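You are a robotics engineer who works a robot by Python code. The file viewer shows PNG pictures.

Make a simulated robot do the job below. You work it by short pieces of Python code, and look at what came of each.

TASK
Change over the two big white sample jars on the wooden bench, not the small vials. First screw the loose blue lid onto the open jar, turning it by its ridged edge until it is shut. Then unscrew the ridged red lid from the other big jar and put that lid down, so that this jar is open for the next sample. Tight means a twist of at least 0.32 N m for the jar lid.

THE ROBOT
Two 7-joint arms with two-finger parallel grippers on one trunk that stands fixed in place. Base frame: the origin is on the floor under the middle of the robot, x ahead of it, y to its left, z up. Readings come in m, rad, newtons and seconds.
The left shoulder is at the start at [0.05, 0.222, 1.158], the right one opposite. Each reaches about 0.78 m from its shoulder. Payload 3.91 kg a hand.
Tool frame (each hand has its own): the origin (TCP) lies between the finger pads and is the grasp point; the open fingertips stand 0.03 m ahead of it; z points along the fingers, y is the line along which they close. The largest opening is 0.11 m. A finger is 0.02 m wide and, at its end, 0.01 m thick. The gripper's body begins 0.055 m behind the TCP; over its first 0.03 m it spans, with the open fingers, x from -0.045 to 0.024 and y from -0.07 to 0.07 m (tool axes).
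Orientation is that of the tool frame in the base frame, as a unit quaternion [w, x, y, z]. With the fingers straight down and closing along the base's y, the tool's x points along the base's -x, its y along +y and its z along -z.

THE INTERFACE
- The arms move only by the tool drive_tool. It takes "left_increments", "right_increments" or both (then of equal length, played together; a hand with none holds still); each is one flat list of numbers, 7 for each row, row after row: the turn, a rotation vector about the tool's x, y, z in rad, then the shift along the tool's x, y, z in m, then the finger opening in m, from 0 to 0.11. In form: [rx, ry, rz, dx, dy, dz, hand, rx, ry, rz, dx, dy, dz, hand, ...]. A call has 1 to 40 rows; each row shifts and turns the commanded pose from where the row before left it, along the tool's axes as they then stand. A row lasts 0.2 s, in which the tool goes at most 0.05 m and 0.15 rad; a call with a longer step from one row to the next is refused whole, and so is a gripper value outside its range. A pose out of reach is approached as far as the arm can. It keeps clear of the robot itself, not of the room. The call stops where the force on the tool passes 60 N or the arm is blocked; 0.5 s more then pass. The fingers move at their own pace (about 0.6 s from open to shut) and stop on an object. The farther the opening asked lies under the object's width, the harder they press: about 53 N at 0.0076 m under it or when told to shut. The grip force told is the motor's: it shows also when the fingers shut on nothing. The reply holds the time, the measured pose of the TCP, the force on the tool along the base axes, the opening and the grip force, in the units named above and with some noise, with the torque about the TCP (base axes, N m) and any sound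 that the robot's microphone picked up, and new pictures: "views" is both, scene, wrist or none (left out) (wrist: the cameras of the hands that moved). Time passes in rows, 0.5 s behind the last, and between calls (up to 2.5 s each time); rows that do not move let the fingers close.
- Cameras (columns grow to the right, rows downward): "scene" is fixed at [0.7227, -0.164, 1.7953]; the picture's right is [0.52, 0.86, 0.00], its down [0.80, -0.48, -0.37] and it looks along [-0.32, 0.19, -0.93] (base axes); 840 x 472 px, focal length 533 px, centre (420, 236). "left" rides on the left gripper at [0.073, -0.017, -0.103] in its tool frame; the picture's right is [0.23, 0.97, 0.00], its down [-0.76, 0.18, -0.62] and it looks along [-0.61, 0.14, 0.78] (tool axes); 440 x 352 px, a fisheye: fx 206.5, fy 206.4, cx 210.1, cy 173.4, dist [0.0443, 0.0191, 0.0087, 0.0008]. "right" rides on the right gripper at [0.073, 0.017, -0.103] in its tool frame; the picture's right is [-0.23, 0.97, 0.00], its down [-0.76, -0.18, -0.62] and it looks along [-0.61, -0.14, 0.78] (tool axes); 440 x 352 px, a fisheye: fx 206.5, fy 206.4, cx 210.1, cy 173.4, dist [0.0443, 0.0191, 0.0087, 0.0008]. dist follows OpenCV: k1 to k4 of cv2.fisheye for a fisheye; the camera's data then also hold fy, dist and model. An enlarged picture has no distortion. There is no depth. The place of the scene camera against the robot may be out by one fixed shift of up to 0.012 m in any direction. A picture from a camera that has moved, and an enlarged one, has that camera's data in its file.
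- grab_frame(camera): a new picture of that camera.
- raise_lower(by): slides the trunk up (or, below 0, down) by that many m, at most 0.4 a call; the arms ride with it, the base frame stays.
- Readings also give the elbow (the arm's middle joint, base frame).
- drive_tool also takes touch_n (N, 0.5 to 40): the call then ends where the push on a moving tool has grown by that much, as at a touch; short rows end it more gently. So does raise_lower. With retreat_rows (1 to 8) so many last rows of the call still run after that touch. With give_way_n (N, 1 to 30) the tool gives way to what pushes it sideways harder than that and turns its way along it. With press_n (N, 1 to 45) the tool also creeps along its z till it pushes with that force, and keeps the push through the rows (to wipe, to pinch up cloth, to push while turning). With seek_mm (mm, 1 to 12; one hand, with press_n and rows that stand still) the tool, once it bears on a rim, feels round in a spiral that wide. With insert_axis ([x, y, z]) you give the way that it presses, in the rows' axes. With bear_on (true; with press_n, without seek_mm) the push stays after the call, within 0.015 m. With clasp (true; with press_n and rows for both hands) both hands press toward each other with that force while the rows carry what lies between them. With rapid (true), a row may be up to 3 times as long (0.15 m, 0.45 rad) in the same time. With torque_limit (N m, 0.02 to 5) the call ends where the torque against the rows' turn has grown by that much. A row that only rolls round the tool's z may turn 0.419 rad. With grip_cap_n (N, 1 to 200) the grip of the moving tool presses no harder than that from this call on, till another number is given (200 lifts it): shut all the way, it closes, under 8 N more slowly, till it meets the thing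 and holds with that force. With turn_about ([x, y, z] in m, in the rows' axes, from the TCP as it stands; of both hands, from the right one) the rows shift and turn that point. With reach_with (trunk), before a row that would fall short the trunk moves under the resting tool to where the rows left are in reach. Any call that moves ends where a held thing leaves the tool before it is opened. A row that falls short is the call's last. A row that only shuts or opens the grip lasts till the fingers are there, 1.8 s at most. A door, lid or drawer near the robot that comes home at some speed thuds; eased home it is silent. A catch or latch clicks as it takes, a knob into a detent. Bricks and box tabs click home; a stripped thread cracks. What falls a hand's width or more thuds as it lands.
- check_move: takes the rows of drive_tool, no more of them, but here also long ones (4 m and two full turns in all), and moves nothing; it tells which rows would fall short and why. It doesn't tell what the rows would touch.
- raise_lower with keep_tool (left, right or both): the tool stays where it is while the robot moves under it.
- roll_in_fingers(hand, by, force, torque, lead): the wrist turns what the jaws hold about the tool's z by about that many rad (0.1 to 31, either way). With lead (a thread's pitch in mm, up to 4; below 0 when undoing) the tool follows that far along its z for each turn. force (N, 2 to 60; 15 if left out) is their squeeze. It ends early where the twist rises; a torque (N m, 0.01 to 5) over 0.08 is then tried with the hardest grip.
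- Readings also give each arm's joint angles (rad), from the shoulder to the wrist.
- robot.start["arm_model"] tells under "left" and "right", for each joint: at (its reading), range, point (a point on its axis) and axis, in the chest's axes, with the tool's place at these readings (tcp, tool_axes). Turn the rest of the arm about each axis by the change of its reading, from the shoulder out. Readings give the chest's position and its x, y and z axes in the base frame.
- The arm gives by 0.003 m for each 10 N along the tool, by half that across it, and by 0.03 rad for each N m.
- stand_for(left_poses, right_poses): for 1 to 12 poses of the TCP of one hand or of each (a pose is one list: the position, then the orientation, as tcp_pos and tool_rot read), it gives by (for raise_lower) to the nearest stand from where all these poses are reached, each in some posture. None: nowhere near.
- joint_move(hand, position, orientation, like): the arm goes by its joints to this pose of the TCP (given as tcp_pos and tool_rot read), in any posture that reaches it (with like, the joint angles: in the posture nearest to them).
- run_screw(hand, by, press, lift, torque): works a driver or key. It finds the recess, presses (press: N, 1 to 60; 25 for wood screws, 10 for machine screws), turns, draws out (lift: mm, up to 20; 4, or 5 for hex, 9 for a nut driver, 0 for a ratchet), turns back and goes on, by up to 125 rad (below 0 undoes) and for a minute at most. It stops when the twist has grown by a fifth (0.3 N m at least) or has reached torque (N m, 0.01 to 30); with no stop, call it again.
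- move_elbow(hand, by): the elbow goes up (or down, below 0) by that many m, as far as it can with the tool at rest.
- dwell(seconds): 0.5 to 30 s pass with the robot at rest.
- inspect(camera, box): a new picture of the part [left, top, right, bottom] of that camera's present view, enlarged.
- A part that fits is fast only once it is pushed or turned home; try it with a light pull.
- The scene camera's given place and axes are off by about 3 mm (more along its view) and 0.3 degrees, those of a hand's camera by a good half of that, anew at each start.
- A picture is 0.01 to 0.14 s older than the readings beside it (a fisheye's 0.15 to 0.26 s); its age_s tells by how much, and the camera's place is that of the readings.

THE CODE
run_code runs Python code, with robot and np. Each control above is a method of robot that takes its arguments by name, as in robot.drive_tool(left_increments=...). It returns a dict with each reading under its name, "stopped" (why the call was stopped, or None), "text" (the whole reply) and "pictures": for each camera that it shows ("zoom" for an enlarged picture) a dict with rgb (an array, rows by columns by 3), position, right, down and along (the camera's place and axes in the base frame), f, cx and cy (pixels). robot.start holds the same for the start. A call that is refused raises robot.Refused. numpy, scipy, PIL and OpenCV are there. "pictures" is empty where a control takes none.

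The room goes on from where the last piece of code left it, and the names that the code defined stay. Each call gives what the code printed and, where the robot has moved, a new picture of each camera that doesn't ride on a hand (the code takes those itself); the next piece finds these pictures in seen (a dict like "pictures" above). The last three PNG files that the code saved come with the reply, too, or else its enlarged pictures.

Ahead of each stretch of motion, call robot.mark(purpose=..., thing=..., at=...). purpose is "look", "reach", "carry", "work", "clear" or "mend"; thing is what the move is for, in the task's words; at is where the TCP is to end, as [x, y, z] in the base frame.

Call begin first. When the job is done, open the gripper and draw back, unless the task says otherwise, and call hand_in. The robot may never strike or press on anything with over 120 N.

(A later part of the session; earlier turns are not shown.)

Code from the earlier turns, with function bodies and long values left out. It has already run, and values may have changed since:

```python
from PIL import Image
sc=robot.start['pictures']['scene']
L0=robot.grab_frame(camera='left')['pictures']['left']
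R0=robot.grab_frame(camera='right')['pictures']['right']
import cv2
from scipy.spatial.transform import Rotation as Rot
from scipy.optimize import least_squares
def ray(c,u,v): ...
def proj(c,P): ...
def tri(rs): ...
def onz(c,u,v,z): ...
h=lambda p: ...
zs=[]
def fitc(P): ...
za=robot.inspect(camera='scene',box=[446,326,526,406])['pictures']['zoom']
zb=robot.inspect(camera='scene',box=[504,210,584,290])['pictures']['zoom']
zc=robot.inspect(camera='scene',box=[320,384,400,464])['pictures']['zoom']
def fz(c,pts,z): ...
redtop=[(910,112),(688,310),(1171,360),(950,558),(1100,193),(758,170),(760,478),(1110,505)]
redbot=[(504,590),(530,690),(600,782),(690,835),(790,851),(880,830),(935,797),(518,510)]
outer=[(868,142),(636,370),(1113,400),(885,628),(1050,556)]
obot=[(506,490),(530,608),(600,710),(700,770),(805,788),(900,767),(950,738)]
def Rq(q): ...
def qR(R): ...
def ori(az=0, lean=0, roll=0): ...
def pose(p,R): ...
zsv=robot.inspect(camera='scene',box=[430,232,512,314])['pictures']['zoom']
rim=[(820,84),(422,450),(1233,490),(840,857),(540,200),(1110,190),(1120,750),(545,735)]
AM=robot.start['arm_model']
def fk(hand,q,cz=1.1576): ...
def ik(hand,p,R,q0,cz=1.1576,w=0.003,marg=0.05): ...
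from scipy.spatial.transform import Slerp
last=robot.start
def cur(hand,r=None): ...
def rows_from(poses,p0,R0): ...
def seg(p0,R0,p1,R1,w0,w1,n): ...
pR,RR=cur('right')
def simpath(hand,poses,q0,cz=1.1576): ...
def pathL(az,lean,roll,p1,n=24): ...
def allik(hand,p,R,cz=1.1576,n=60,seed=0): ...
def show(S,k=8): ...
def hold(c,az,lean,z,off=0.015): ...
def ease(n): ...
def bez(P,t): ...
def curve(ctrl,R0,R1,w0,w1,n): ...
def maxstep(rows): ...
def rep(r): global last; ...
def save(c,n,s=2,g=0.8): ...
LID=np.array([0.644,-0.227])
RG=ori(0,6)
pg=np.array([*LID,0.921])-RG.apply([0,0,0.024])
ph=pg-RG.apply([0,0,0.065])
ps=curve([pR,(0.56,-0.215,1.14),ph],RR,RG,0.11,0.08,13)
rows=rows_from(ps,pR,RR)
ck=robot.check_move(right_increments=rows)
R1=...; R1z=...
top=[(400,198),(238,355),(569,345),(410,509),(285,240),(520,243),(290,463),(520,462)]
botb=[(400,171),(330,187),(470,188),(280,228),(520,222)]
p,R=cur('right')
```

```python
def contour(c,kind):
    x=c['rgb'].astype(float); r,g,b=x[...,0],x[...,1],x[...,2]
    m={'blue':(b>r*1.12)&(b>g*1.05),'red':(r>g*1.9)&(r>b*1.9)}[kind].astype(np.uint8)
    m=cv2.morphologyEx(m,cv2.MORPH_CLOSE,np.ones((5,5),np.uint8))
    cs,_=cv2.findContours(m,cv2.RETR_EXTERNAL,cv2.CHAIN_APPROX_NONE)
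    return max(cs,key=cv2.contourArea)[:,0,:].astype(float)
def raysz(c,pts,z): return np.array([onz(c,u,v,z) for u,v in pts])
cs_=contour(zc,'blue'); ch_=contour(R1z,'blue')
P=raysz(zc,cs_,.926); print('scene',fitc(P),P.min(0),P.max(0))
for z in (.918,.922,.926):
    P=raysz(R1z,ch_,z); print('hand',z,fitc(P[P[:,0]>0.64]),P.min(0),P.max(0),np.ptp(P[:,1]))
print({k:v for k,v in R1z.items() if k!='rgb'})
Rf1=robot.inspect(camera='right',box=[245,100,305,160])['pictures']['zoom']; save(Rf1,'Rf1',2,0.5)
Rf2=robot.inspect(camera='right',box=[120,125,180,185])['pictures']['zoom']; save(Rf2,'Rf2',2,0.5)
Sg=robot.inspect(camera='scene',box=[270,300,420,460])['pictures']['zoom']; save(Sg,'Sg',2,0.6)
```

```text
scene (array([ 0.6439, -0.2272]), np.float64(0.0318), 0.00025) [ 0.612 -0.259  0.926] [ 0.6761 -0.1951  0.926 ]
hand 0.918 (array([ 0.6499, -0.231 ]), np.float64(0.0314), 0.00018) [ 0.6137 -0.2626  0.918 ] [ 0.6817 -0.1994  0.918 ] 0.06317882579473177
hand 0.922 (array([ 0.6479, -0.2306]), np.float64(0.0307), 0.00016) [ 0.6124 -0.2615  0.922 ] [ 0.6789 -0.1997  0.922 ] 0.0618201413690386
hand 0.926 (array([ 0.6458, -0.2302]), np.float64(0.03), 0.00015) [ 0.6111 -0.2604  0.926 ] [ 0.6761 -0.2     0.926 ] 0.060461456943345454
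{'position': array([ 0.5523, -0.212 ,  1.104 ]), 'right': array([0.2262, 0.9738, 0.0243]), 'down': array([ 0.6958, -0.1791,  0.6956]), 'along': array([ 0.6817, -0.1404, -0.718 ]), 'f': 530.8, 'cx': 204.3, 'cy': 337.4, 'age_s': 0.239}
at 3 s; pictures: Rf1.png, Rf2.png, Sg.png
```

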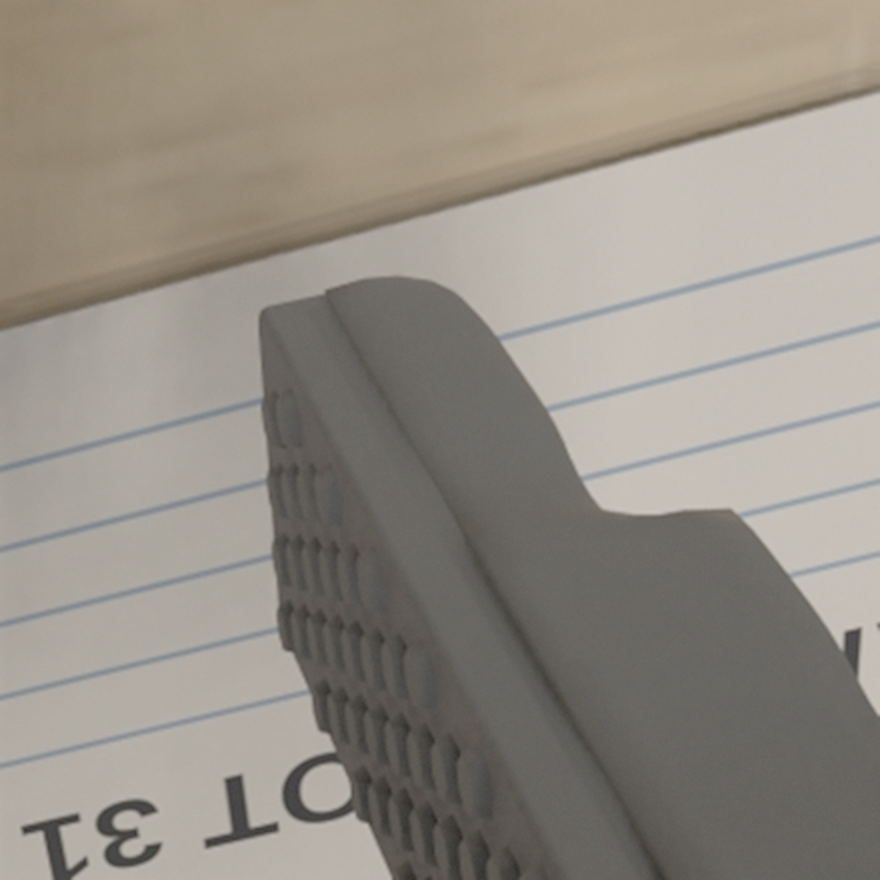

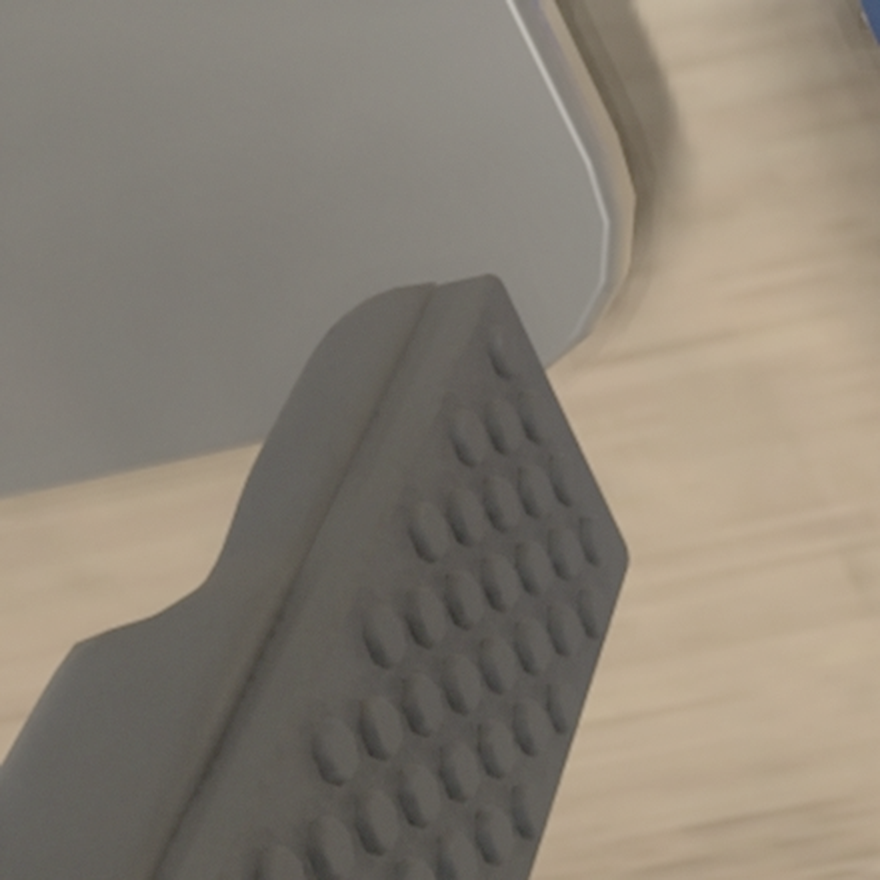

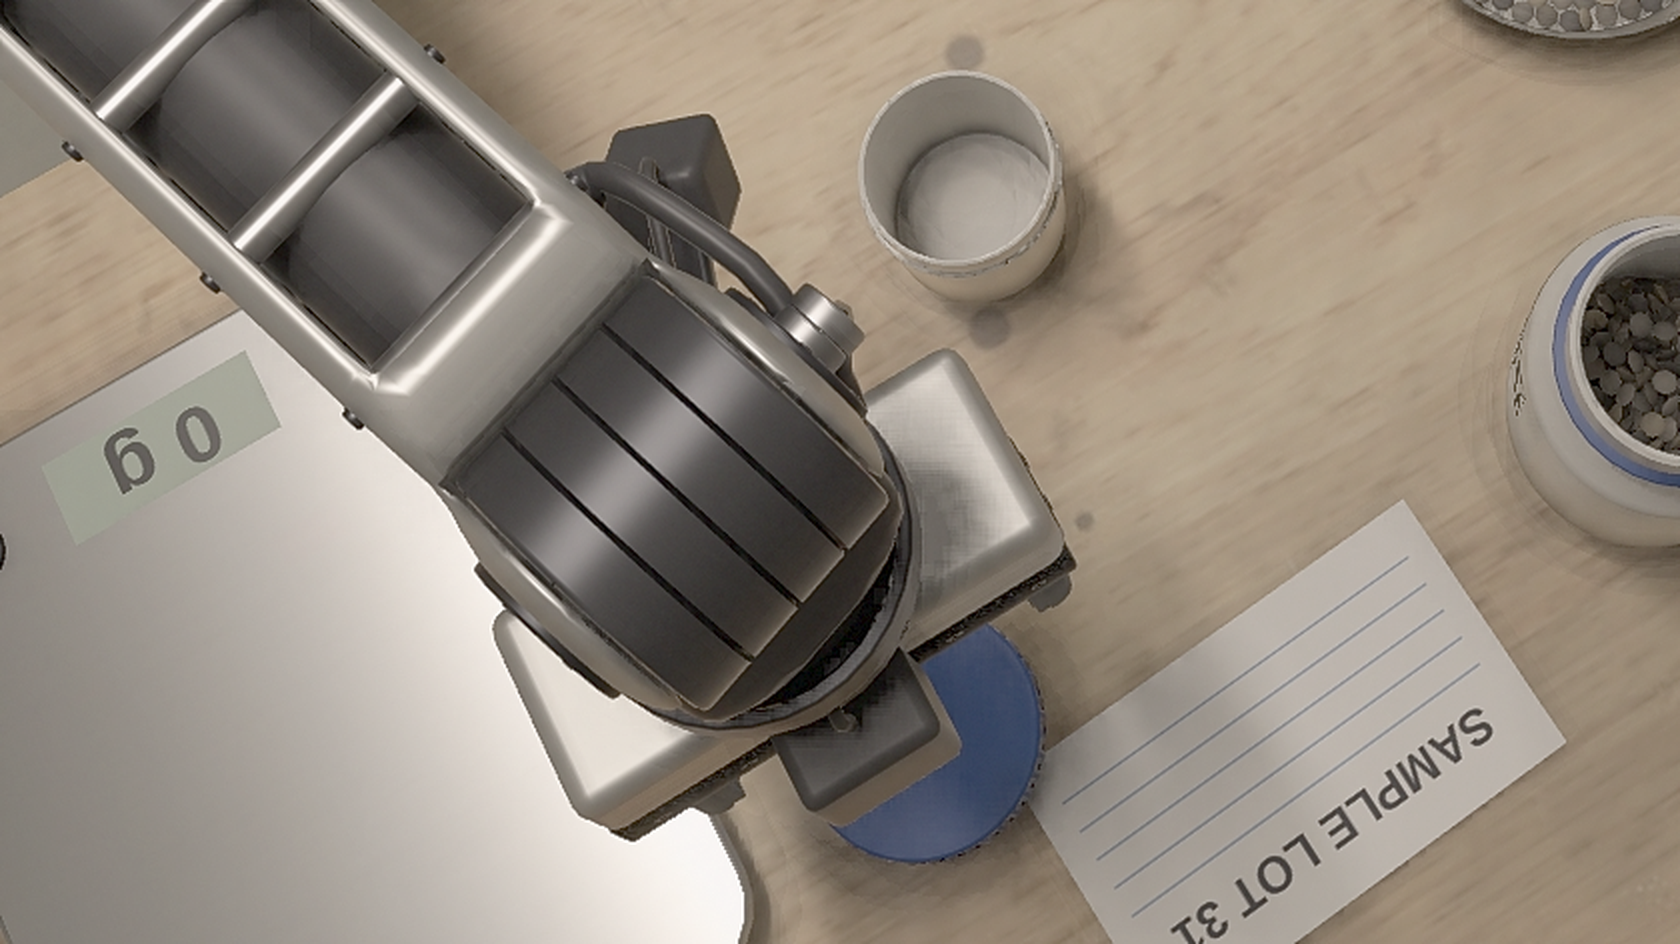

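```python
def blob(c,u,v,r=6):
    g=cv2.GaussianBlur(c['rgb'].astype(float).sum(2),(0,0),0.8)
    for _ in range(3):
        u0,v0=int(round(u)),int(round(v)); w=g[max(v0-r,0):v0+r+1,max(u0-r,0):u0+r+1]
        bg=np.percentile(w,70); d=np.clip(bg-w-0.4*(bg-w.min()),0,None)
        yy,xx=np.mgrid[max(v0-r,0):v0+r+1,max(u0-r,0):u0+r+1][:,:w.shape[0],:w.shape[1]]
        u,v=(d*xx).sum()/d.sum(),(d*yy).sum()/d.sum()
    return u,v
B=lambda c,p,r=5: blob(c,*h(p),r)
obs=[ # feature, camera kind, camera, pixel
 ('k1','s',sc,B(sc,(734,521))),('k1','r',zs[1],blob(zs[1],299,21,14)),
 ('k2','s',sc,B(sc,(791,536))),('k2','r',zs[1],blob(zs[1],357,59,12)),
 ('k3','s',Sg,B(Sg,(963,50),14)),('k3','r',zs[1],blob(zs[1],256,122,11)),
 ('k4','s',sc,B(sc,(539,631))),('k4','r',zs[1],blob(zs[1],44,78,12)),('k4','l',L0,B(L0,(87,233),4)),
 ('k5','s',sc,B(sc,(879,440),4)),('k5','r',R0,B(R0,(633,216),4)),('k5','l',zs[2],blob(zs[2],145,112,7)),
 ('k6','s',sc,B(sc,(1048,329),4)),('k6','r',zs[0],blob(zs[0],275,67,5)),('k6','l',zs[2],blob(zs[2],342,141,6)),
 ('k7','s',zc,B(zc,(1152,51),16)),('k7','r',R1z,B(R1z,(714,120),12)),
 ('k8','s',Sg,B(Sg,(990,328),14)),('k8','r',R1,B(R1,(521,28),8)),
 ('cA','s',Sg,h((1403,500))),('cA','r',R1,h((663,202))),
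 ('cB','s',Sg,h((1566,742))),('cB','r',R1,h((656,301))),
 ('l1','s',zc,h((1109,617))),('l1','r',R1z,h((540,457))),
 ('l5','s',zc,h((1247,843))),('l5','r',R1z,h((567,570))),
 ('cC','s',sc,h((806,946))),('cC','r',R1z,h((558,660)))]
obs=obs[:-2]
def adj(c,e):
    c=dict(c); A=np.array([c['right'],c['down'],c['along']]).T
    c['position']=c['position']+A@e[:3]; A=A@Rot.from_rotvec(e[3:6]).as_matrix()
    c['right'],c['down'],c['along']=A.T; return c
names=sorted({o[0] for o in obs})
pR1,RR1=cur('right')
tips=[(Rf1,h((262,312)),(1,1)),(Rf2,h((493,272)),(1,-1)),(Rf2,h((630,560)),(-1,-1))]
def res(x):
    E={'s':x[:6],'r':x[6:12],'l':x[12:18]}; zb=x[18]; gap=x[19]; F=x[20:].reshape(-1,2); r=[]
    for n,k,c,p in obs:
        P=np.r_[F[names.index(n)],zb+(0.0005 if n[0] in 'cl' else 0)]
        sig=max(0.5,c['f']*0.0015)
        r+=list((proj(adj(c,E[k]),P)[0]-p)/sig)
    for c,p,(sx,sy) in tips:
        P=pR1+RR1.apply([0.01*sx,(0.0399+gap)*sy,0.03]); r+=list((proj(adj(c,E['r']),P)[0]-p)/(c['f']*0.004))
    r+=list(x[:3]/0.007)+list(x[3:6]/0.004)+list(x[6:9]/0.002)+list(x[9:12]/0.003)+list(x[12:15]/0.002)+list(x[15:18]/0.003)+[(gap-0.001)/0.001]
    return np.array(r)
F0=[onz(*[(c,*p) for n2,k,c,p in obs if n2==n][0],.91)[:2] for n in names]
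s=least_squares(res,np.r_[np.zeros(18),.91,0.001,np.ravel(F0)],x_scale=0.003)
cov=np.linalg.inv(s.jac.T@s.jac)
print(s.x[:20]); print(np.sqrt(np.diag(cov))[:20]); print(s.fun.round(1))
ES,ER,EL,ZB=s.x[:6],s.x[6:12],s.x[12:18],s.x[18]
for z in (.915,.92,.925):
    print(z,fitc(raysz(adj(zc,ES),cs_,z))); P=raysz(adj(R1z,ER),ch_,z); print('  hand',fitc(P[P[:,0]>0.64]))
print('bot',fz(adj(R1z,ER),botb,ZB))
```

```text
[ 0.0039  0.0054 -0.0021 -0.0039  0.0004  0.0011  0.0027 -0.0012 -0.     -0.0016 -0.0041  0.0011  0.0021 -0.0001  0.0006  0.      0.0028 -0.0006  0.898
  0.0017]
[0.0032 0.0034 0.0024 0.0035 0.0033 0.0025 0.0005 0.0006 0.0014 0.0026 0.0021 0.0021 0.0015 0.0013 0.0015 0.0026 0.0024 0.0023 0.0021 0.0005]
[ 0.1  0.7  0.  -0.3  0.5  1.1 -0.1 -0.5  0.8 -5.5 -1.2  2.8 -0.5  1.3  0.3 -0.9  0.2  0.6 -0.1  0.6  0.1  0.3  0.2 -0.4  0.3  0.8 -0.1 -0.4  0.1  0.1 -0.3
 -0.6  0.   0.2 -2.5  1.3  1.  -0.1  0.2  0.2 -0.  -0.1  0.7 -0.  -0.5 -0.3  0.4  0.1 -0.1 -0.1  0.4  0.2 -0.1 -0.1  0.1 -0.1  0.4 -0.   0.3 -0.1  0.6  0.8
 -0.3 -1.   0.1  0.3  1.4 -0.6 -0.  -0.5 -1.4  0.4  1.  -0.   0.3  0.   0.9 -0.2  0.7]
0.915 (array([ 0.6527, -0.2293]), np.float64(0.0322), 0.00025)
  hand (array([ 0.651 , -0.2292]), np.float64(0.0319), 0.00021)
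0.92 (array([ 0.6531, -0.229 ]), np.float64(0.032), 0.00025)
  hand (array([ 0.6485, -0.2287]), np.float64(0.031), 0.00017)
0.925 (array([ 0.6536, -0.2286]), np.float64(0.0318), 0.00025)
  hand (array([ 0.6459, -0.2281]), np.float64(0.0301), 0.00015)
bot (array([ 0.6515, -0.2295]), np.float64(0.0317), 0.00017)
at 3 s; pictures: none, as the robot has not moved
```

```python
obs=[o for o in obs if not (o[0] in ('k3','k8') and o[1]=='s')]+[('k3','s',Sg,h((963,50))),('k8','s',Sg,h((990,328)))]
s=least_squares(res,s.x,x_scale=0.003,loss='soft_l1')
print(s.x[:20]); print(s.fun.round(1))
ES,ER,EL,ZB=s.x[:6],s.x[6:12],s.x[12:18],s.x[18]
for z in (ZB+.013,ZB+.016,ZB+.019):
    print(z,fitc(raysz(adj(zc,ES),cs_,z))); P=raysz(adj(R1z,ER),ch_,z); print('  hand',fitc(P[P[:,0]>0.64]))
print('bot',fz(adj(R1z,ER),botb,ZB))
A_,B_=adj(za,ES),adj(zb,ES)
print('obot',fz(A_,obot,ZB+.002),'redbot',fz(B_,redbot,ZB+.002))
for dz in (.10,.105,.11,.115): print(dz,fz(A_,outer,ZB+dz),fz(B_,redtop,ZB+dz))
print('dish',fz(adj(zsv,ES),rim,ZB+.03))
vrim=[(958,71),(860,175),(1058,170),(960,266),(888,103),(1030,100)]
for dz in (.04,.05,.06,.07): print('vial',dz,fz(adj(Sg,ES),vrim,ZB+dz))
print('vialbot',fz(adj(Sg,ES),[(970,302),(1030,280),(1068,215),(915,280)],ZB))
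for z in (ZB+.015,ZB+.025): print('scale',onz(adj(R1z,ER),*h((158,490)),z),onz(adj(zc,ES),*h((487,800)),z))
print('edge',onz(adj(sc,ES),*h((640,540)),ZB))
# open jar rim by the right hand camera
Rj=robot.inspect(camera='right',box=[340,60,440,200])['pictures']['zoom']; save(Rj,'Rj',2,0.7)
```

```text
[ 0.0017  0.0059  0.0012 -0.0013  0.0009  0.0016  0.0024 -0.0009  0.0001  0.0003 -0.0014  0.0014  0.0012  0.0001  0.0002 -0.0001  0.0023 -0.0009  0.9026
  0.0016]
[ 0.2 -0.3 -0.1  0.1  0.4 -0.  -0.2 -0.1 -0.  -0.1  0.2  0.1 -0.3 -0.3  0.2  0.6 -0.2 -0.2  0.3  0.7 -0.  -0.3 -0.1  0.2 -0.1 -0.   0.2  0.1 -0.5  0.3  0.1
 -0.  -0.1  0.3 -0.6  1.   0.4 -0.1 -0.2  0.1  0.1  0.   0.4  0.2 -0.1 -0.1  0.2 -0.1 -0.1  0.   0.1  0.1 -0.1 -1.9  0.  -0.1  0.3 -0.   0.1 -0.   0.2  0.8
  0.2 -0.3  0.2  0.4  1.2 -0.5  0.1  0.1 -0.5  0.5  0.6  0.   0.1 -0.   0.8 -0.3  0.6]
0.9156424809528412 (array([ 0.6494, -0.2291]), np.float64(0.032), 0.00025)
  hand (array([ 0.6506, -0.2289]), np.float64(0.0317), 0.00019)
0.9186424809528412 (array([ 0.6497, -0.2289]), np.float64(0.0319), 0.00025)
  hand (array([ 0.6491, -0.2286]), np.float64(0.0312), 0.00017)
0.9216424809528412 (array([ 0.6499, -0.2287]), np.float64(0.0318), 0.00025)
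  hand (array([ 0.6476, -0.2283]), np.float64(0.0307), 0.00016)
bot (array([ 0.6492, -0.2288]), np.float64(0.031), 0.00017)
obot (array([ 0.6767, -0.0175]), np.float64(0.0383), 7e-05) redbot (array([0.5737, 0.1691]), np.float64(0.0381), 0.00017)
0.1 (array([ 0.6761, -0.0162]), np.float64(0.0295), 9e-05) (array([0.5712, 0.1743]), np.float64(0.0324), 0.00025)
0.105 (array([ 0.6765, -0.0172]), np.float64(0.0294), 9e-05) (array([0.5722, 0.1722]), np.float64(0.0321), 0.00024)
0.11 (array([ 0.6768, -0.0181]), np.float64(0.0292), 9e-05) (array([0.5732, 0.17  ]), np.float64(0.0319), 0.00024)
0.115 (array([ 0.6771, -0.0191]), np.float64(0.029), 9e-05) (array([0.5742, 0.1679]), np.float64(0.0317), 0.00024)
dish (array([0.5357, 0.0502]), np.float64(0.0595), 0.00056)
vial 0.04 (array([ 0.5302, -0.1485]), np.float64(0.0268), 0.00016)
vial 0.05 (array([ 0.5325, -0.1487]), np.float64(0.0265), 0.00016)
vial 0.06 (array([ 0.5348, -0.1489]), np.float64(0.0261), 0.00015)
vial 0.07 (array([ 0.5372, -0.1491]), np.float64(0.0258), 0.00015)
vialbot (array([ 0.5333, -0.1492]), np.float64(0.0262), 0.00022)
scale [ 0.6634 -0.2843  0.9176] [ 0.6623 -0.2851  0.9176]
scale [ 0.6574 -0.2803  0.9276] [ 0.6631 -0.2838  0.9276]
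edge [ 0.3894 -0.1657  0.9026]
at 3 s; pictures: Rj.png
```

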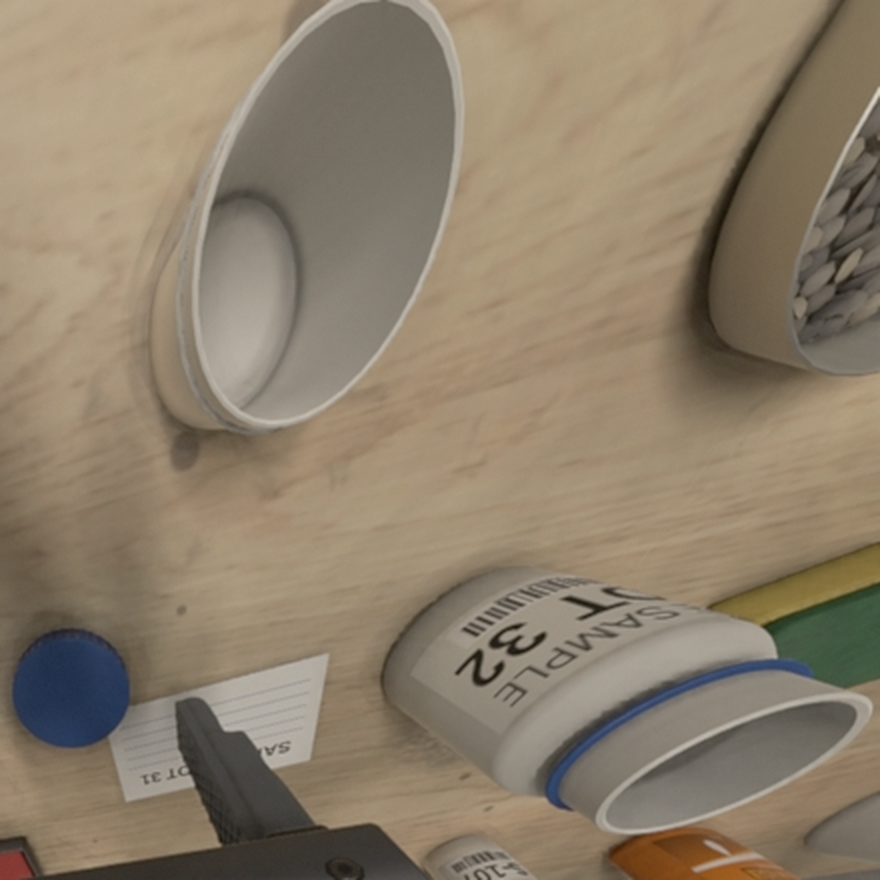

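```python
rimj=[(597,818),(625,835),(700,822),(800,775),(860,725),(871,706),(850,693),(800,697),(700,732),(630,778)]
for z in (1.0,1.005,1.01,1.015): print(z,fz(adj(Rj,ER),rimj,z))
LID=np.array([0.650,-0.2289]); RG=ori(0,7)
ptip=np.array([LID[0]+0.0007,LID[1],0.9045])
pg=ptip-RG.apply([0,0,0.03])
p,R=cur('right')
p1=pg-RG.apply([0,0,0.008])
ps=curve([p,pg-RG.apply([0,0,0.045]),p1],R,RG,0.08,0.077,7)
rows=rows_from(ps+[(pg,RG,0.077)],p,R); ck=robot.check_move(right_increments=rows); print(ck['text'],pg)
if 'every row' in ck['text']:
    robot.mark(purpose='reach',thing='blue lid',at=[float(x) for x in pg])
    r=robot.drive_tool(right_increments=rows_from(ps+[((p1+pg)/2,RG,0.077),(pg,RG,0.077)],p,R),touch_n=5); rep(r)
    R2z=robot.inspect(camera='right',box=[125,65,300,220])['pictures']['zoom']; save(R2z,'R2z',2,0.7)
```

```text
1.0 (array([0.6948, 0.0063]), np.float64(0.0335), 0.00116)
1.005 (array([ 0.6879, -0.0041]), np.float64(0.0319), 0.00111)
1.01 (array([ 0.681 , -0.0146]), np.float64(0.0302), 0.00105)
1.015 (array([ 0.6741, -0.025 ]), np.float64(0.0286), 0.00099)
every row is in reach [ 0.647  -0.2289  0.9343]
clock: 6.6
left_tcp_pos: [0.2602, 0.1021, 1.1944]
left_tool_rot: [0.0, -0.002, 1.0, -0.001]
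left_contact_force: [-0.6, -0.2, 0.5]
left_ft_torque: [-0.03, 0.03, 0.03]
left_width: 0.1102
left_grip_force: 0.1
left_joint angles: [2.25, 0.632, -1.414, 2.075, -0.808, 1.751, -1.576]
left_elbow: [0.2449, 0.3832, 1.3167]
right_tcp_pos: [0.6467, -0.2302, 0.9358]
right_tool_rot: [0.064, 0.001, 0.998, -0.002]
right_contact_force: [-0.2, 0.6, 1.0]
right_ft_torque: [0.01, 0.06, 0.0]
right_width: 0.0768
right_grip_force: 0.1
right_joint angles: [1.529, 0.293, -1.635, 0.571, -1.567, 1.374, -2.857]
right_elbow: [0.3409, -0.2906, 1.144]
right joints allow a turn about the tool's z of: [5.76, 0.0]
trunk travel left (down, up): [-0.4, 0.082]
chest position: [-0.0001, 0.0005, 1.1571]
chest axes: [[1.0, 0.0, 0.0], [0.0, 1.0, 0.0001], [0.0, -0.0001, 1.0]]
at 7 s; pictures: scene, R2z.png
```

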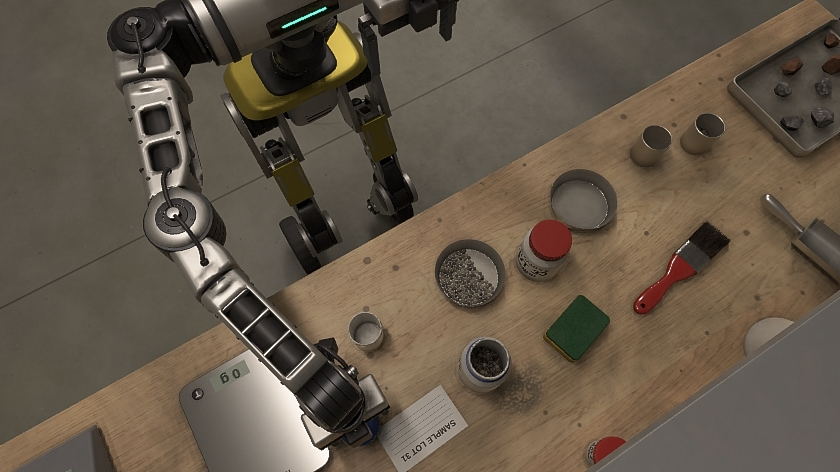

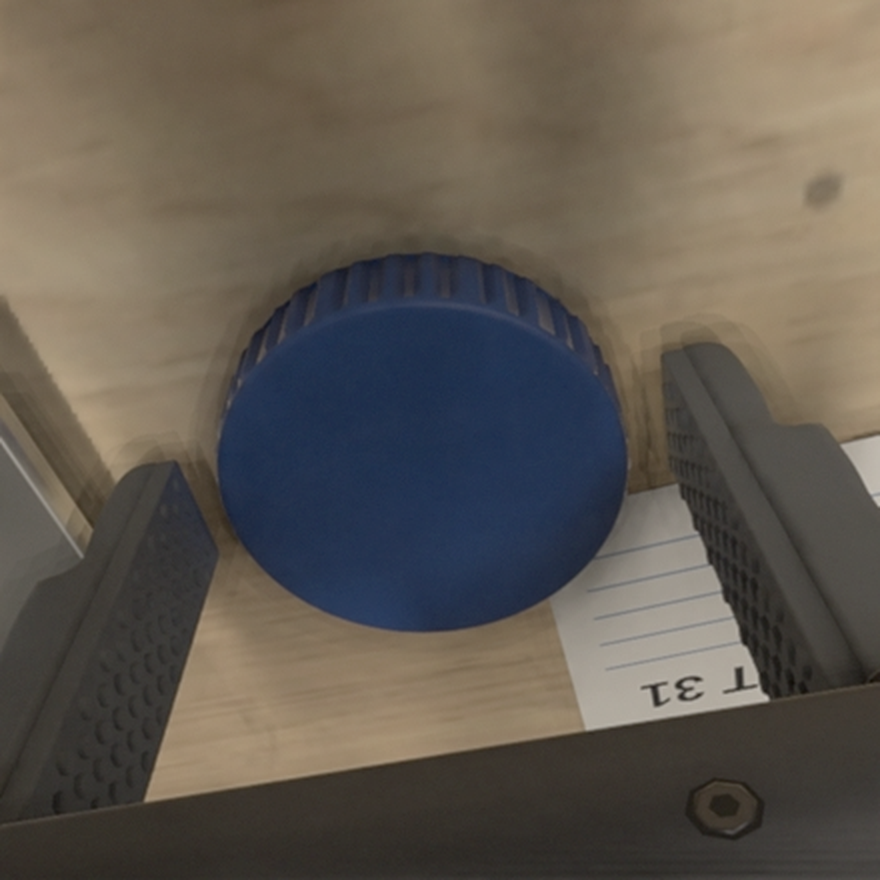

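```python
ch2=contour(R2z,'blue')
for z in (.912,.915,.918,.921):
    P=raysz(adj(R1z,ER),ch_,z); Q=raysz(adj(R2z,ER),ch2,z)
    print(z,fitc(P[P[:,0]>0.642]),fitc(Q[Q[:,0]>0.642]))
bot2=[(420,252),(340,267),(500,267),(280,306),(570,311),(245,352),(600,349)]
for z in (.897,.9,.903): print(z,fz(adj(R1z,ER),botb,z),fz(adj(R2z,ER),bot2,z))
print(tri([ray(adj(R1z,ER),*B(R1z,(714,120),12)),ray(adj(R2z,ER),*B(R2z,(822,189),14))]))
p,R=cur('right'); print('tip',p+R.apply([0,0,.03]),R.apply([0,0,1]))
```

```text
0.912 (array([ 0.6525, -0.2293]), np.float64(0.0323), 0.00019) (array([ 0.6528, -0.2298]), np.float64(0.0325), 0.00024)
0.915 (array([ 0.651, -0.229]), np.float64(0.0318), 0.00017) (array([ 0.6506, -0.2293]), np.float64(0.0315), 0.0002)
0.918 (array([ 0.6495, -0.2287]), np.float64(0.0313), 0.00016) (array([ 0.6483, -0.2288]), np.float64(0.0306), 0.00018)
0.921 (array([ 0.6479, -0.2284]), np.float64(0.0307), 0.00015) (array([ 0.646 , -0.2283]), np.float64(0.0297), 0.00016)
0.897 (array([ 0.652 , -0.2294]), np.float64(0.0318), 0.00017) (array([ 0.6527, -0.2298]), np.float64(0.033), 0.00014)
0.9 (array([ 0.6505, -0.2291]), np.float64(0.0314), 0.00017) (array([ 0.6506, -0.2294]), np.float64(0.0323), 0.00014)
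0.903 (array([ 0.6491, -0.2288]), np.float64(0.0309), 0.00017) (array([ 0.6485, -0.2289]), np.float64(0.0315), 0.00014)
(array([ 0.6262, -0.1647,  0.8959]), [0.0002, 0.0002])
tip [ 0.6505 -0.2303  0.906 ] [ 0.1277 -0.0041 -0.9918]
at 7 s; pictures: none, as the robot has not moved
```

```python
p,R=cur('right')
d=R.inv().apply([0.0006,0.0007,-0.0028])
robot.mark(purpose='reach',thing='blue lid',at=[0.6473,-0.2295,0.933])
r=robot.drive_tool(right_increments=[0,0,0,*map(float,d),0.074, 0,0,0,0,0,0,0.0, 0,0,0,0,0,0,0.0]); rep(r)
pGrip,RGrip=cur('right')
R3z=robot.inspect(camera='right',box=[125,65,300,220])['pictures']['zoom']; save(R3z,'R3z',2,0.7)
```

```text
clock: 7.4
left_tcp_pos: [0.2601, 0.1022, 1.1943]
left_tool_rot: [0.001, -0.002, 1.0, -0.001]
left_contact_force: [-0.6, 0.1, -0.1]
left_mean force: [0.45, 0.17, -0.41]
left_ft_torque: [0.03, 0.01, 0.04]
left_width: 0.1102
left_grip_force: 0.1
left_joint angles: [2.25, 0.632, -1.414, 2.075, -0.808, 1.751, -1.576]
left_elbow: [0.2449, 0.3832, 1.3167]
right_tcp_pos: [0.647, -0.2293, 0.9315]
right_tool_rot: [0.064, 0.0, 0.998, -0.003]
right_contact_force: [-0.2, 0.1, 2.0]
right_mean force: [0.13, -0.33, 2.02]
right_ft_torque: [-0.02, 0.02, 0.0]
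right_width: 0.0632
right_grip_force: 52.5
right_joint angles: [1.525, 0.283, -1.635, 0.555, -1.569, 1.372, -2.861]
right_elbow: [0.3424, -0.2836, 1.143]
right joints allow a turn about the tool's z of: [5.76, 0.0]
trunk travel left (down, up): [-0.4, 0.082]
chest position: [-0.0003, 0.0006, 1.1571]
chest axes: [[1.0, 0.0, 0.0002], [0.0, 1.0, -0.0001], [-0.0002, 0.0001, 1.0]]
at 7 s; pictures: scene, R3z.png
```

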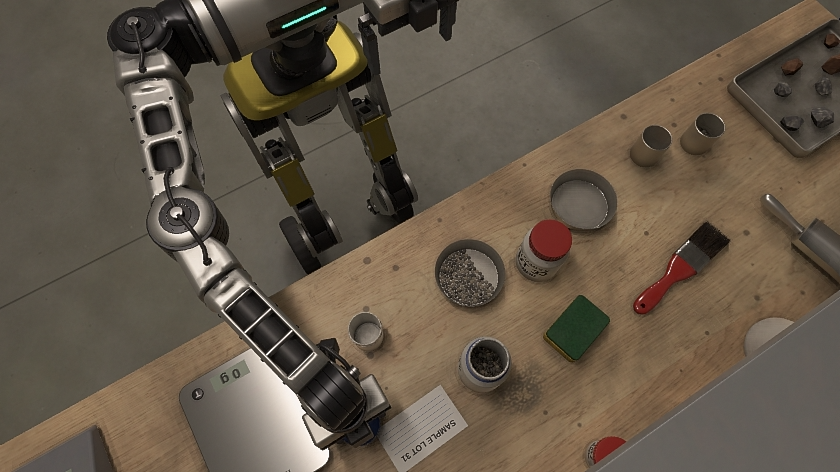

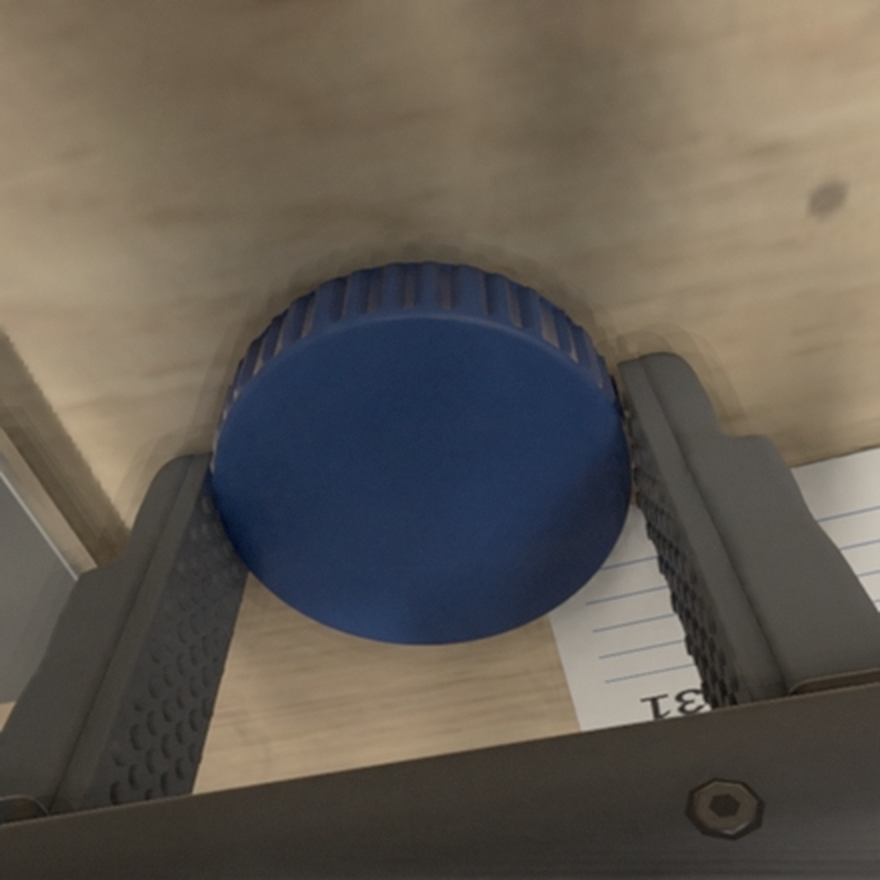

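```python
def res2(x):
    r=res(x); return np.r_[r,(x[18]-0.900)/0.0005,(onz(adj(zc,x[:6]),*h((821,475)),0.915)[:2]-[0.651,-0.2293])/0.0007]
s=least_squares(res2,s.x,x_scale=0.003,loss='soft_l1'); ES,ER,EL,ZB=s.x[:6],s.x[6:12],s.x[12:18],0.90
print(s.x[:20]); A_,B_=adj(za,ES),adj(zb,ES)
print('obot',fz(A_,obot,ZB+.002),'redbot',fz(B_,redbot,ZB+.002))
for dz in (.105,.11,.115): print(dz,fz(A_,outer,ZB+dz),fz(B_,redtop,ZB+dz),fz(adj(Rj,ER),rimj,ZB+dz))
LIDOFF=RGrip.inv().apply(np.array([0.651,-0.2293,0.900])-pGrip); LIDAX=RGrip.inv().apply([0,0,-1]); print(LIDOFF,LIDAX)
JAR=np.array([0.678,-0.018])
pH,RH=hold(JAR,-16,73,0.958)
pPre=pH-RH.apply([0,0,0.085])+[0,0,0.03]
q1,e=ik('left',pPre,RH,np.array([1.45,0.35,-1.8,1.6,0,-0.7,-1.5])); print(pPre,q1,e,fk('left',q1)[2][3])
q0=np.array(last['left_joint angles'])
for t in np.linspace(0,1,11):
    P,M,pts=fk('left',q0+(q1-q0)*t); print(round(t,1),P,M[:,2],M[:,0],pts[5],'tip',P+M[:,2]*.03)
```

```text
[ 0.0023  0.0065  0.0008 -0.0018  0.001   0.0011  0.0023 -0.001   0.0012  0.0016 -0.0012  0.0009  0.0016 -0.0004  0.0006  0.0003  0.0032 -0.0009  0.9002
  0.0014]
obot (array([ 0.678 , -0.0169]), np.float64(0.0384), 7e-05) redbot (array([0.5745, 0.1702]), np.float64(0.0382), 0.00017)
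0.105 (array([ 0.6777, -0.0165]), np.float64(0.0295), 9e-05) (array([0.5729, 0.1735]), np.float64(0.0323), 0.00025) (array([ 0.687 , -0.0062]), np.float64(0.0315), 0.00106)
0.11 (array([ 0.678 , -0.0174]), np.float64(0.0293), 9e-05) (array([0.5739, 0.1713]), np.float64(0.0321), 0.00024) (array([ 0.6802, -0.0166]), np.float64(0.0299), 0.00101)
0.115 (array([ 0.6783, -0.0184]), np.float64(0.0291), 9e-05) (array([0.5749, 0.1692]), np.float64(0.0318), 0.00024) (array([ 0.6733, -0.027 ]), np.float64(0.0283), 0.00095)
[0.0001 0.0002 0.0318] [0.1277 0.006  0.9918]
[0.5861 0.0084 1.0172] [ 1.5072  0.427  -1.773   1.7519  0.1201 -1.0274 -1.4962] 2.5913231062961217e-07 [0.3282 0.3276 1.1358]
0.0 [0.2609 0.1009 1.1944] [ 0.0003 -0.0033 -1.    ] [-1.     -0.0032 -0.0003] [0.2608 0.1016 1.3844] tip [0.2609 0.1008 1.1644]
0.1 [0.255  0.0452 1.1844] [-0.177  -0.2671 -0.9473] [-0.9817 -0.021   0.1893] [0.2886 0.096  1.3644] tip [0.2496 0.0372 1.156 ]
0.2 [ 0.2571 -0.0072  1.1887] [-0.3017 -0.5148 -0.8025] [-0.9265 -0.0405  0.3742] [0.3144 0.0906 1.3412] tip [ 0.248  -0.0227  1.1646]
0.3 [ 0.2734 -0.0528  1.2015] [-0.3386 -0.7274 -0.5968] [-0.8355 -0.0593  0.5463] [0.3378 0.0855 1.3149] tip [ 0.2633 -0.0746  1.1836]
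0.4 [ 0.3069 -0.0879  1.2148] [-0.2716 -0.8871 -0.3733] [-0.7124 -0.0756  0.6977] [0.3585 0.0806 1.2857] tip [ 0.2987 -0.1146  1.2036]
0.5 [ 0.3559 -0.1099  1.2205] [-0.1064 -0.9784 -0.1773] [-0.5634 -0.0876  0.8215] [0.3762 0.076  1.2542] tip [ 0.3527 -0.1392  1.2152]
0.6 [ 0.4152 -0.1164  1.2117] [ 0.1299 -0.9905 -0.0461] [-0.3965 -0.0945  0.9132] [0.3905 0.0718 1.2205] tip [ 0.4191 -0.1461  1.2104]
0.7 [ 0.4765 -0.1066  1.1849] [ 0.3955 -0.9185 -0.001 ] [-0.2207 -0.0961  0.9706] [0.4014 0.0679 1.1851] tip [ 0.4884 -0.1342  1.1849]
0.8 [ 0.5306 -0.081   1.1403] [ 0.6426 -0.765  -0.0428] [-0.0447 -0.0932  0.9946] [0.4085 0.0644 1.1484] tip [ 0.5499 -0.1039  1.139 ]
0.9 [ 0.5691 -0.0415  1.082 ] [ 0.8275 -0.5406 -0.1518] [ 0.1243 -0.0873  0.9884] [0.4119 0.0612 1.1108] tip [ 0.594  -0.0577  1.0774]
1.0 [0.5861 0.0084 1.0172] [ 0.9193 -0.2636 -0.2924] [ 0.281  -0.0806  0.9563] [0.4114 0.0584 1.0728] tip [0.6137 0.0005 1.0085]
at 7 s; pictures: none, as the robot has not moved
```

```python
JAR=np.array([0.678,-0.0172])
pH,RH=hold(JAR,-16,73,0.958)
pPre=pH-RH.apply([0,0,0.095])+[0,0,0.035]
q1,e=ik('left',pPre,RH,np.array([1.5,0.42,-1.8,1.75,0,-1.0,-1.5])); print(pPre,q1)
robot.mark(purpose='reach',thing='open jar',at=[float(x) for x in pH])
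try:
    r=robot.joint_move(hand='left',position=[float(x) for x in pPre],orientation=qR(RH),like=[float(x) for x in q1]); rep(r)
    L1=robot.grab_frame(camera='left')['pictures']['left']; save(L1,'L1')
    L1z=robot.inspect(camera='left',box=[130,40,290,200])['pictures']['zoom']; save(L1z,'L1z')
except robot.Refused as e: print('refused',e)
```

```text
[0.5769 0.0118 1.0252] [ 1.524   0.4494 -1.77    1.804   0.135  -1.0552 -1.5012]
clock: 11.6
left_tcp_pos: [0.5757, 0.0121, 1.0256]
left_tool_rot: [0.082, 0.796, -0.113, 0.588]
left_contact_force: [-0.9, 0.2, 0.2]
left_ft_torque: [0.0, -0.02, 0.02]
left_width: 0.1102
left_grip_force: 0.1
left_joint angles: [1.511, 0.45, -1.754, 1.805, 0.136, -1.061, -1.52]
left_elbow: [0.3252, 0.3354, 1.1362]
right_tcp_pos: [0.647, -0.2293, 0.9314]
right_tool_rot: [0.064, 0.001, 0.998, -0.003]
right_contact_force: [-0.9, -0.3, 3.0]
right_ft_torque: [-0.06, 0.03, 0.0]
right_width: 0.0632
right_grip_force: 52.8
right_joint angles: [1.522, 0.279, -1.628, 0.552, -1.576, 1.374, -2.862]
right_elbow: [0.3408, -0.287, 1.1464]
trunk travel left (down, up): [-0.4, 0.082]
chest position: [-0.0005, 0.0005, 1.1573]
chest axes: [[1.0, 0.0, 0.0004], [0.0, 1.0, 0.0], [-0.0004, 0.0, 1.0]]
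at 12 s; pictures: scene, L1.png, L1z.png
```

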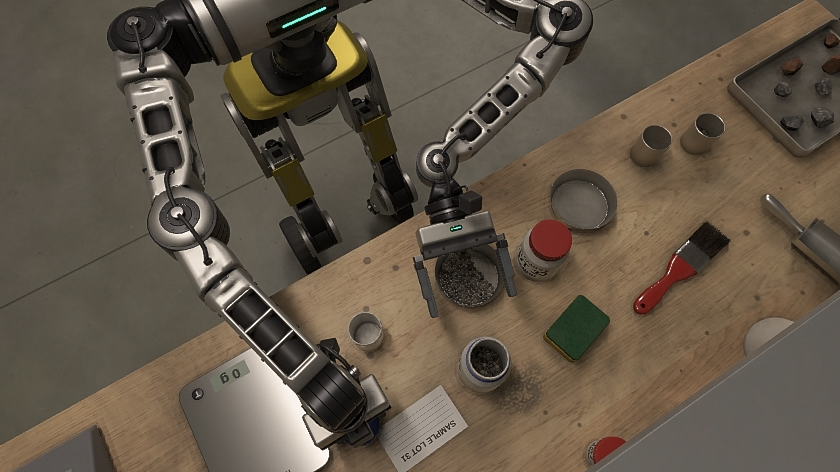

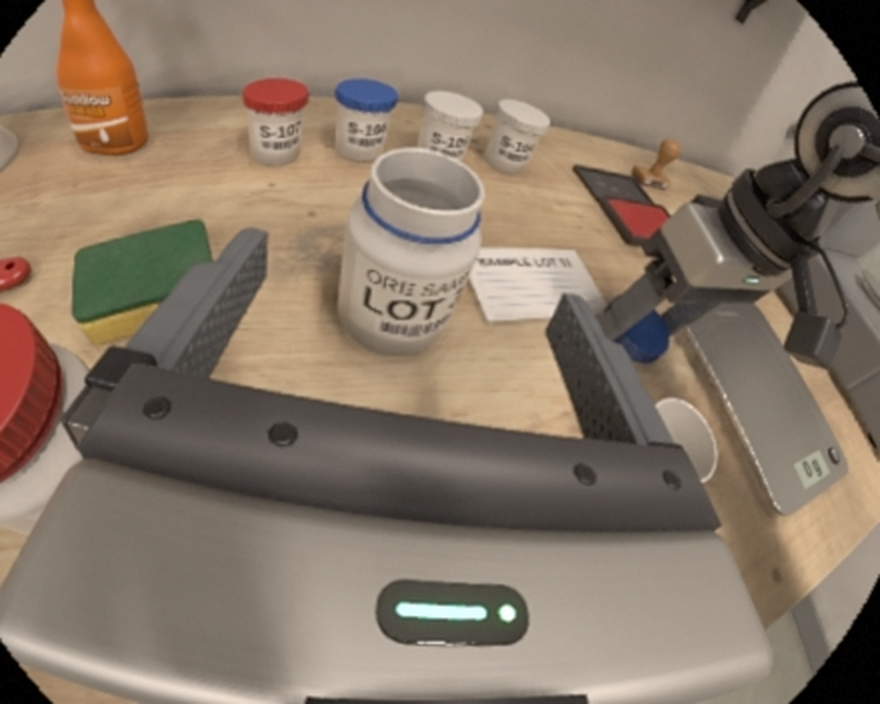

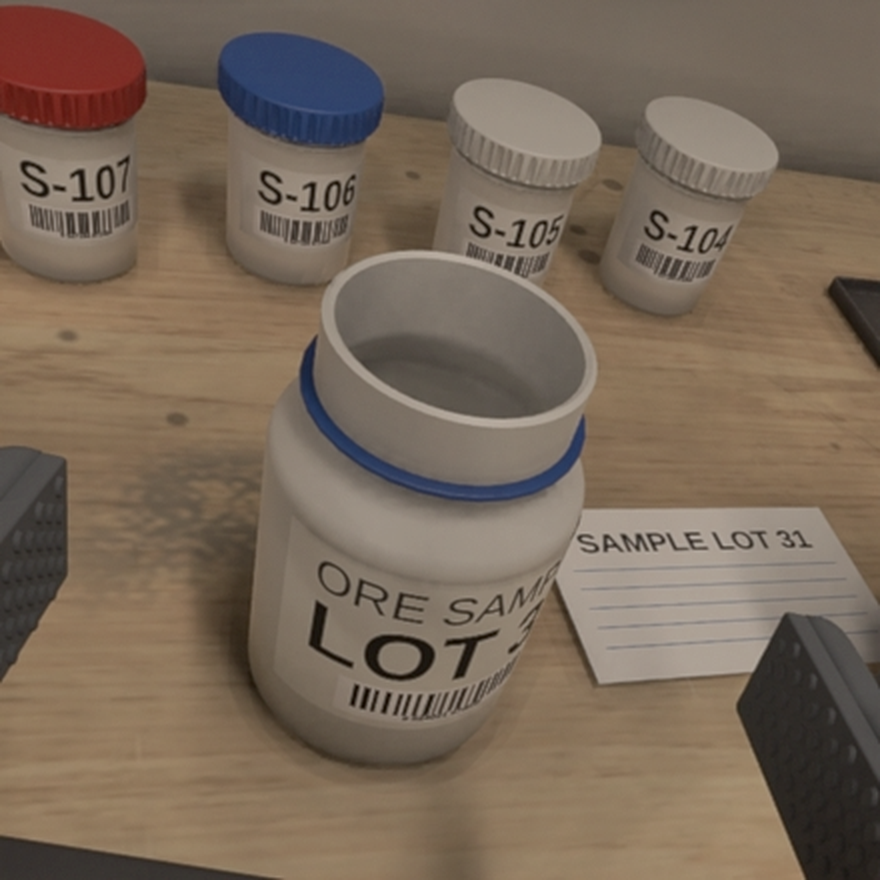

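```python
rimL=[(320,315),(345,272),(415,251),(500,268),(570,315),(598,370),(570,412),(500,428),(420,413),(350,370)]
C=adj(L1z,EL)
for z in (1.005,1.008,1.01,1.012): print(z,fz(C,rimL,z))
print('bot',fz(C,[(250,660),(275,718),(330,756),(390,768),(440,756),(472,733)],.902))
ringL=[(301,375),(325,432),(390,482),(470,501),(540,488),(583,445)]
for z in (.988,.992,.996): print('ring',z,fz(C,ringL,z))
print('cards',onz(C,*h((818,507)),.9005),onz(C,*h((597,684)),.9005),onz(adj(R1,ER),*h((663,202)),.9005))
WS=np.array([0.455,-0.05]); 
pW,RW=hold(WS,-42,73,0.958)
def lidpose(c,zbot,turn):
    # tool pose with the lid's bottom centre at c,zbot, turned clockwise (from above) by turn from the pick-up
    R=Rot.from_euler('z',-turn)*RGrip
    return np.array([c[0],c[1],zbot])-R.apply(LIDOFF),R
pL,RL=cur('left'); pR,RR=cur('right')
PL=[(pH,RH,.09),(pH+[0,0,.04],RH,.076),(pW+[0,0,.04],RW,.076),(pW,RW,.076),(pW,RW,.076),(pW,RW,.076)]
PR=[(pR,RR,.063),(pR+[-.03,0,.1],RR,.063),(*lidpose((0.5,-0.18),1.06,0),.063),(*lidpose((0.47,-0.1),1.04,-.5),.063),(*lidpose(WS,1.02,-.6),.063),(*lidpose(WS,0.996,-.6),.063)]
for t in np.arange(0.1,5.0,0.7): PL.append((pW,RW,.076)); PR.append((*lidpose(WS,0.996,t),.063))
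print(robot.check_move(left_increments=rows_from(PL[:6],pL,RL),right_increments=rows_from(PR[:6],pR,RR))['text'])
print(robot.check_move(left_increments=rows_from(PL,pL,RL),right_increments=rows_from(PR,pR,RR))['text'])
for x in simpath('right',PR,last['right_joint angles']): print(x)
for x in simpath('left',PL[:4],last['left_joint angles']): print(x)
```

```text
1.005 (array([ 0.6912, -0.0249]), np.float64(0.0317), 0.00036)
1.008 (array([ 0.6866, -0.0231]), np.float64(0.0309), 0.00035)
1.01 (array([ 0.6836, -0.0219]), np.float64(0.0304), 0.00034)
1.012 (array([ 0.6806, -0.0208]), np.float64(0.0299), 0.00034)
bot (array([ 0.6781, -0.0194]), np.float64(0.0367), 0.00014)
ring 0.988 (array([ 0.6906, -0.0249]), np.float64(0.0342), 0.00036)
ring 0.992 (array([ 0.6853, -0.0228]), np.float64(0.0332), 0.00035)
ring 0.996 (array([ 0.68  , -0.0207]), np.float64(0.0322), 0.00034)
cards [ 0.7516 -0.2163  0.9005] [ 0.6684 -0.0913  0.9005] [ 0.6661 -0.0886  0.9005]
every row is in reach
every row is in reach
(array([ 1.5206,  0.2851, -1.6284,  0.5598, -1.577 ,  1.3703, -2.8592]), np.float64(2.6010521585926846e-08), array([ 0.3408, -0.2868,  1.1419]))
(array([ 1.6999,  0.4462, -1.6063,  0.8864, -1.5535,  1.5468, -2.7001]), np.float64(5.225863093414119e-07), array([ 0.3249, -0.3327,  1.1926]))
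(array([ 1.8434,  0.6747, -1.557 ,  1.5773, -1.4605,  1.6786, -2.2332]), np.float64(6.52067386096187e-07), array([ 0.2858, -0.3926,  1.2238]))
(array([ 1.7904,  0.5563, -1.5258,  1.6732, -1.448 ,  1.6105, -2.5135]), np.float64(1.5154262490809747e-07), array([ 0.3068, -0.3624,  1.2159]))
(array([ 1.7575,  0.4404, -1.5379,  1.6823, -1.4722,  1.5647, -2.4922]), np.float64(4.4366249790118856e-08), array([ 0.3228, -0.3311,  1.2098]))
(array([ 1.7183,  0.4464, -1.5653,  1.7019, -1.5129,  1.5241, -2.4823]), np.float64(4.5523848748424054e-08), array([ 0.3241, -0.3327,  1.1984]))
(array([ 1.7523,  0.3913, -1.6054,  1.6829, -1.5274,  1.5694, -1.7525]), np.float64(4.533674179650196e-07), array([ 0.3282, -0.3173,  1.208 ]))
(array([ 1.7767,  0.3253, -1.6417,  1.6055, -1.4857,  1.6267, -1.072 ]), np.float64(3.903579554581496e-07), array([ 0.3326, -0.2985,  1.2152]))
(array([ 1.7906,  0.2779, -1.6729,  1.5051, -1.4051,  1.6636, -0.4297]), np.float64(3.502708581033517e-07), array([ 0.3351, -0.2848,  1.2192]))
(array([ 1.8012,  0.2673, -1.7027,  1.4284, -1.3094,  1.6588,  0.2014]), np.float64(3.4667122857304143e-07), array([ 0.3352, -0.2817,  1.2218]))
(array([ 1.8198,  0.2973, -1.738 ,  1.4131, -1.2211,  1.5992,  0.8464]), np.float64(3.876121973526229e-07), array([ 0.3322, -0.2906,  1.226 ]))
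(array([ 1.8578,  0.3534, -1.7885,  1.467 , -1.1618,  1.4871,  1.5199]), np.float64(4.576576510103195e-07), array([ 0.3255, -0.3069,  1.2344]))
(array([ 1.9232,  0.4029, -1.8627,  1.563 , -1.1449,  1.3482,  2.2301]), np.float64(5.342803733054338e-07), array([ 0.316 , -0.3213,  1.2493]))
(array([ 2.0651,  0.388 , -2.0287,  1.6556, -1.1034,  1.1761,  2.952 ]), np.float64(8.645105120615297e-07), array([ 0.3027, -0.3182,  1.2838]))
(array([ 1.3869,  0.2238, -1.7697,  1.2585,  0.0355, -0.7536, -1.4722]), np.float64(5.028633186511972e-07), array([0.3389, 0.2691, 1.0999]))
(array([ 1.472 ,  0.2459, -1.7617,  1.3192,  0.149 , -0.781 , -1.5382]), np.float64(1.706522792936353e-07), array([0.3417, 0.2756, 1.1249]))
(array([ 1.4437,  0.5577, -1.8171,  2.1594, -0.0441, -0.8844, -1.5569]), np.float64(4.35886086288355e-07), array([0.3101, 0.3633, 1.1194]))
(array([ 1.3348,  0.5471, -1.8436,  2.0985, -0.1855, -0.8607, -1.5205]), np.float64(1.9743122208790376e-07), array([0.3057, 0.3606, 1.0906]))
at 12 s; pictures: scene
```

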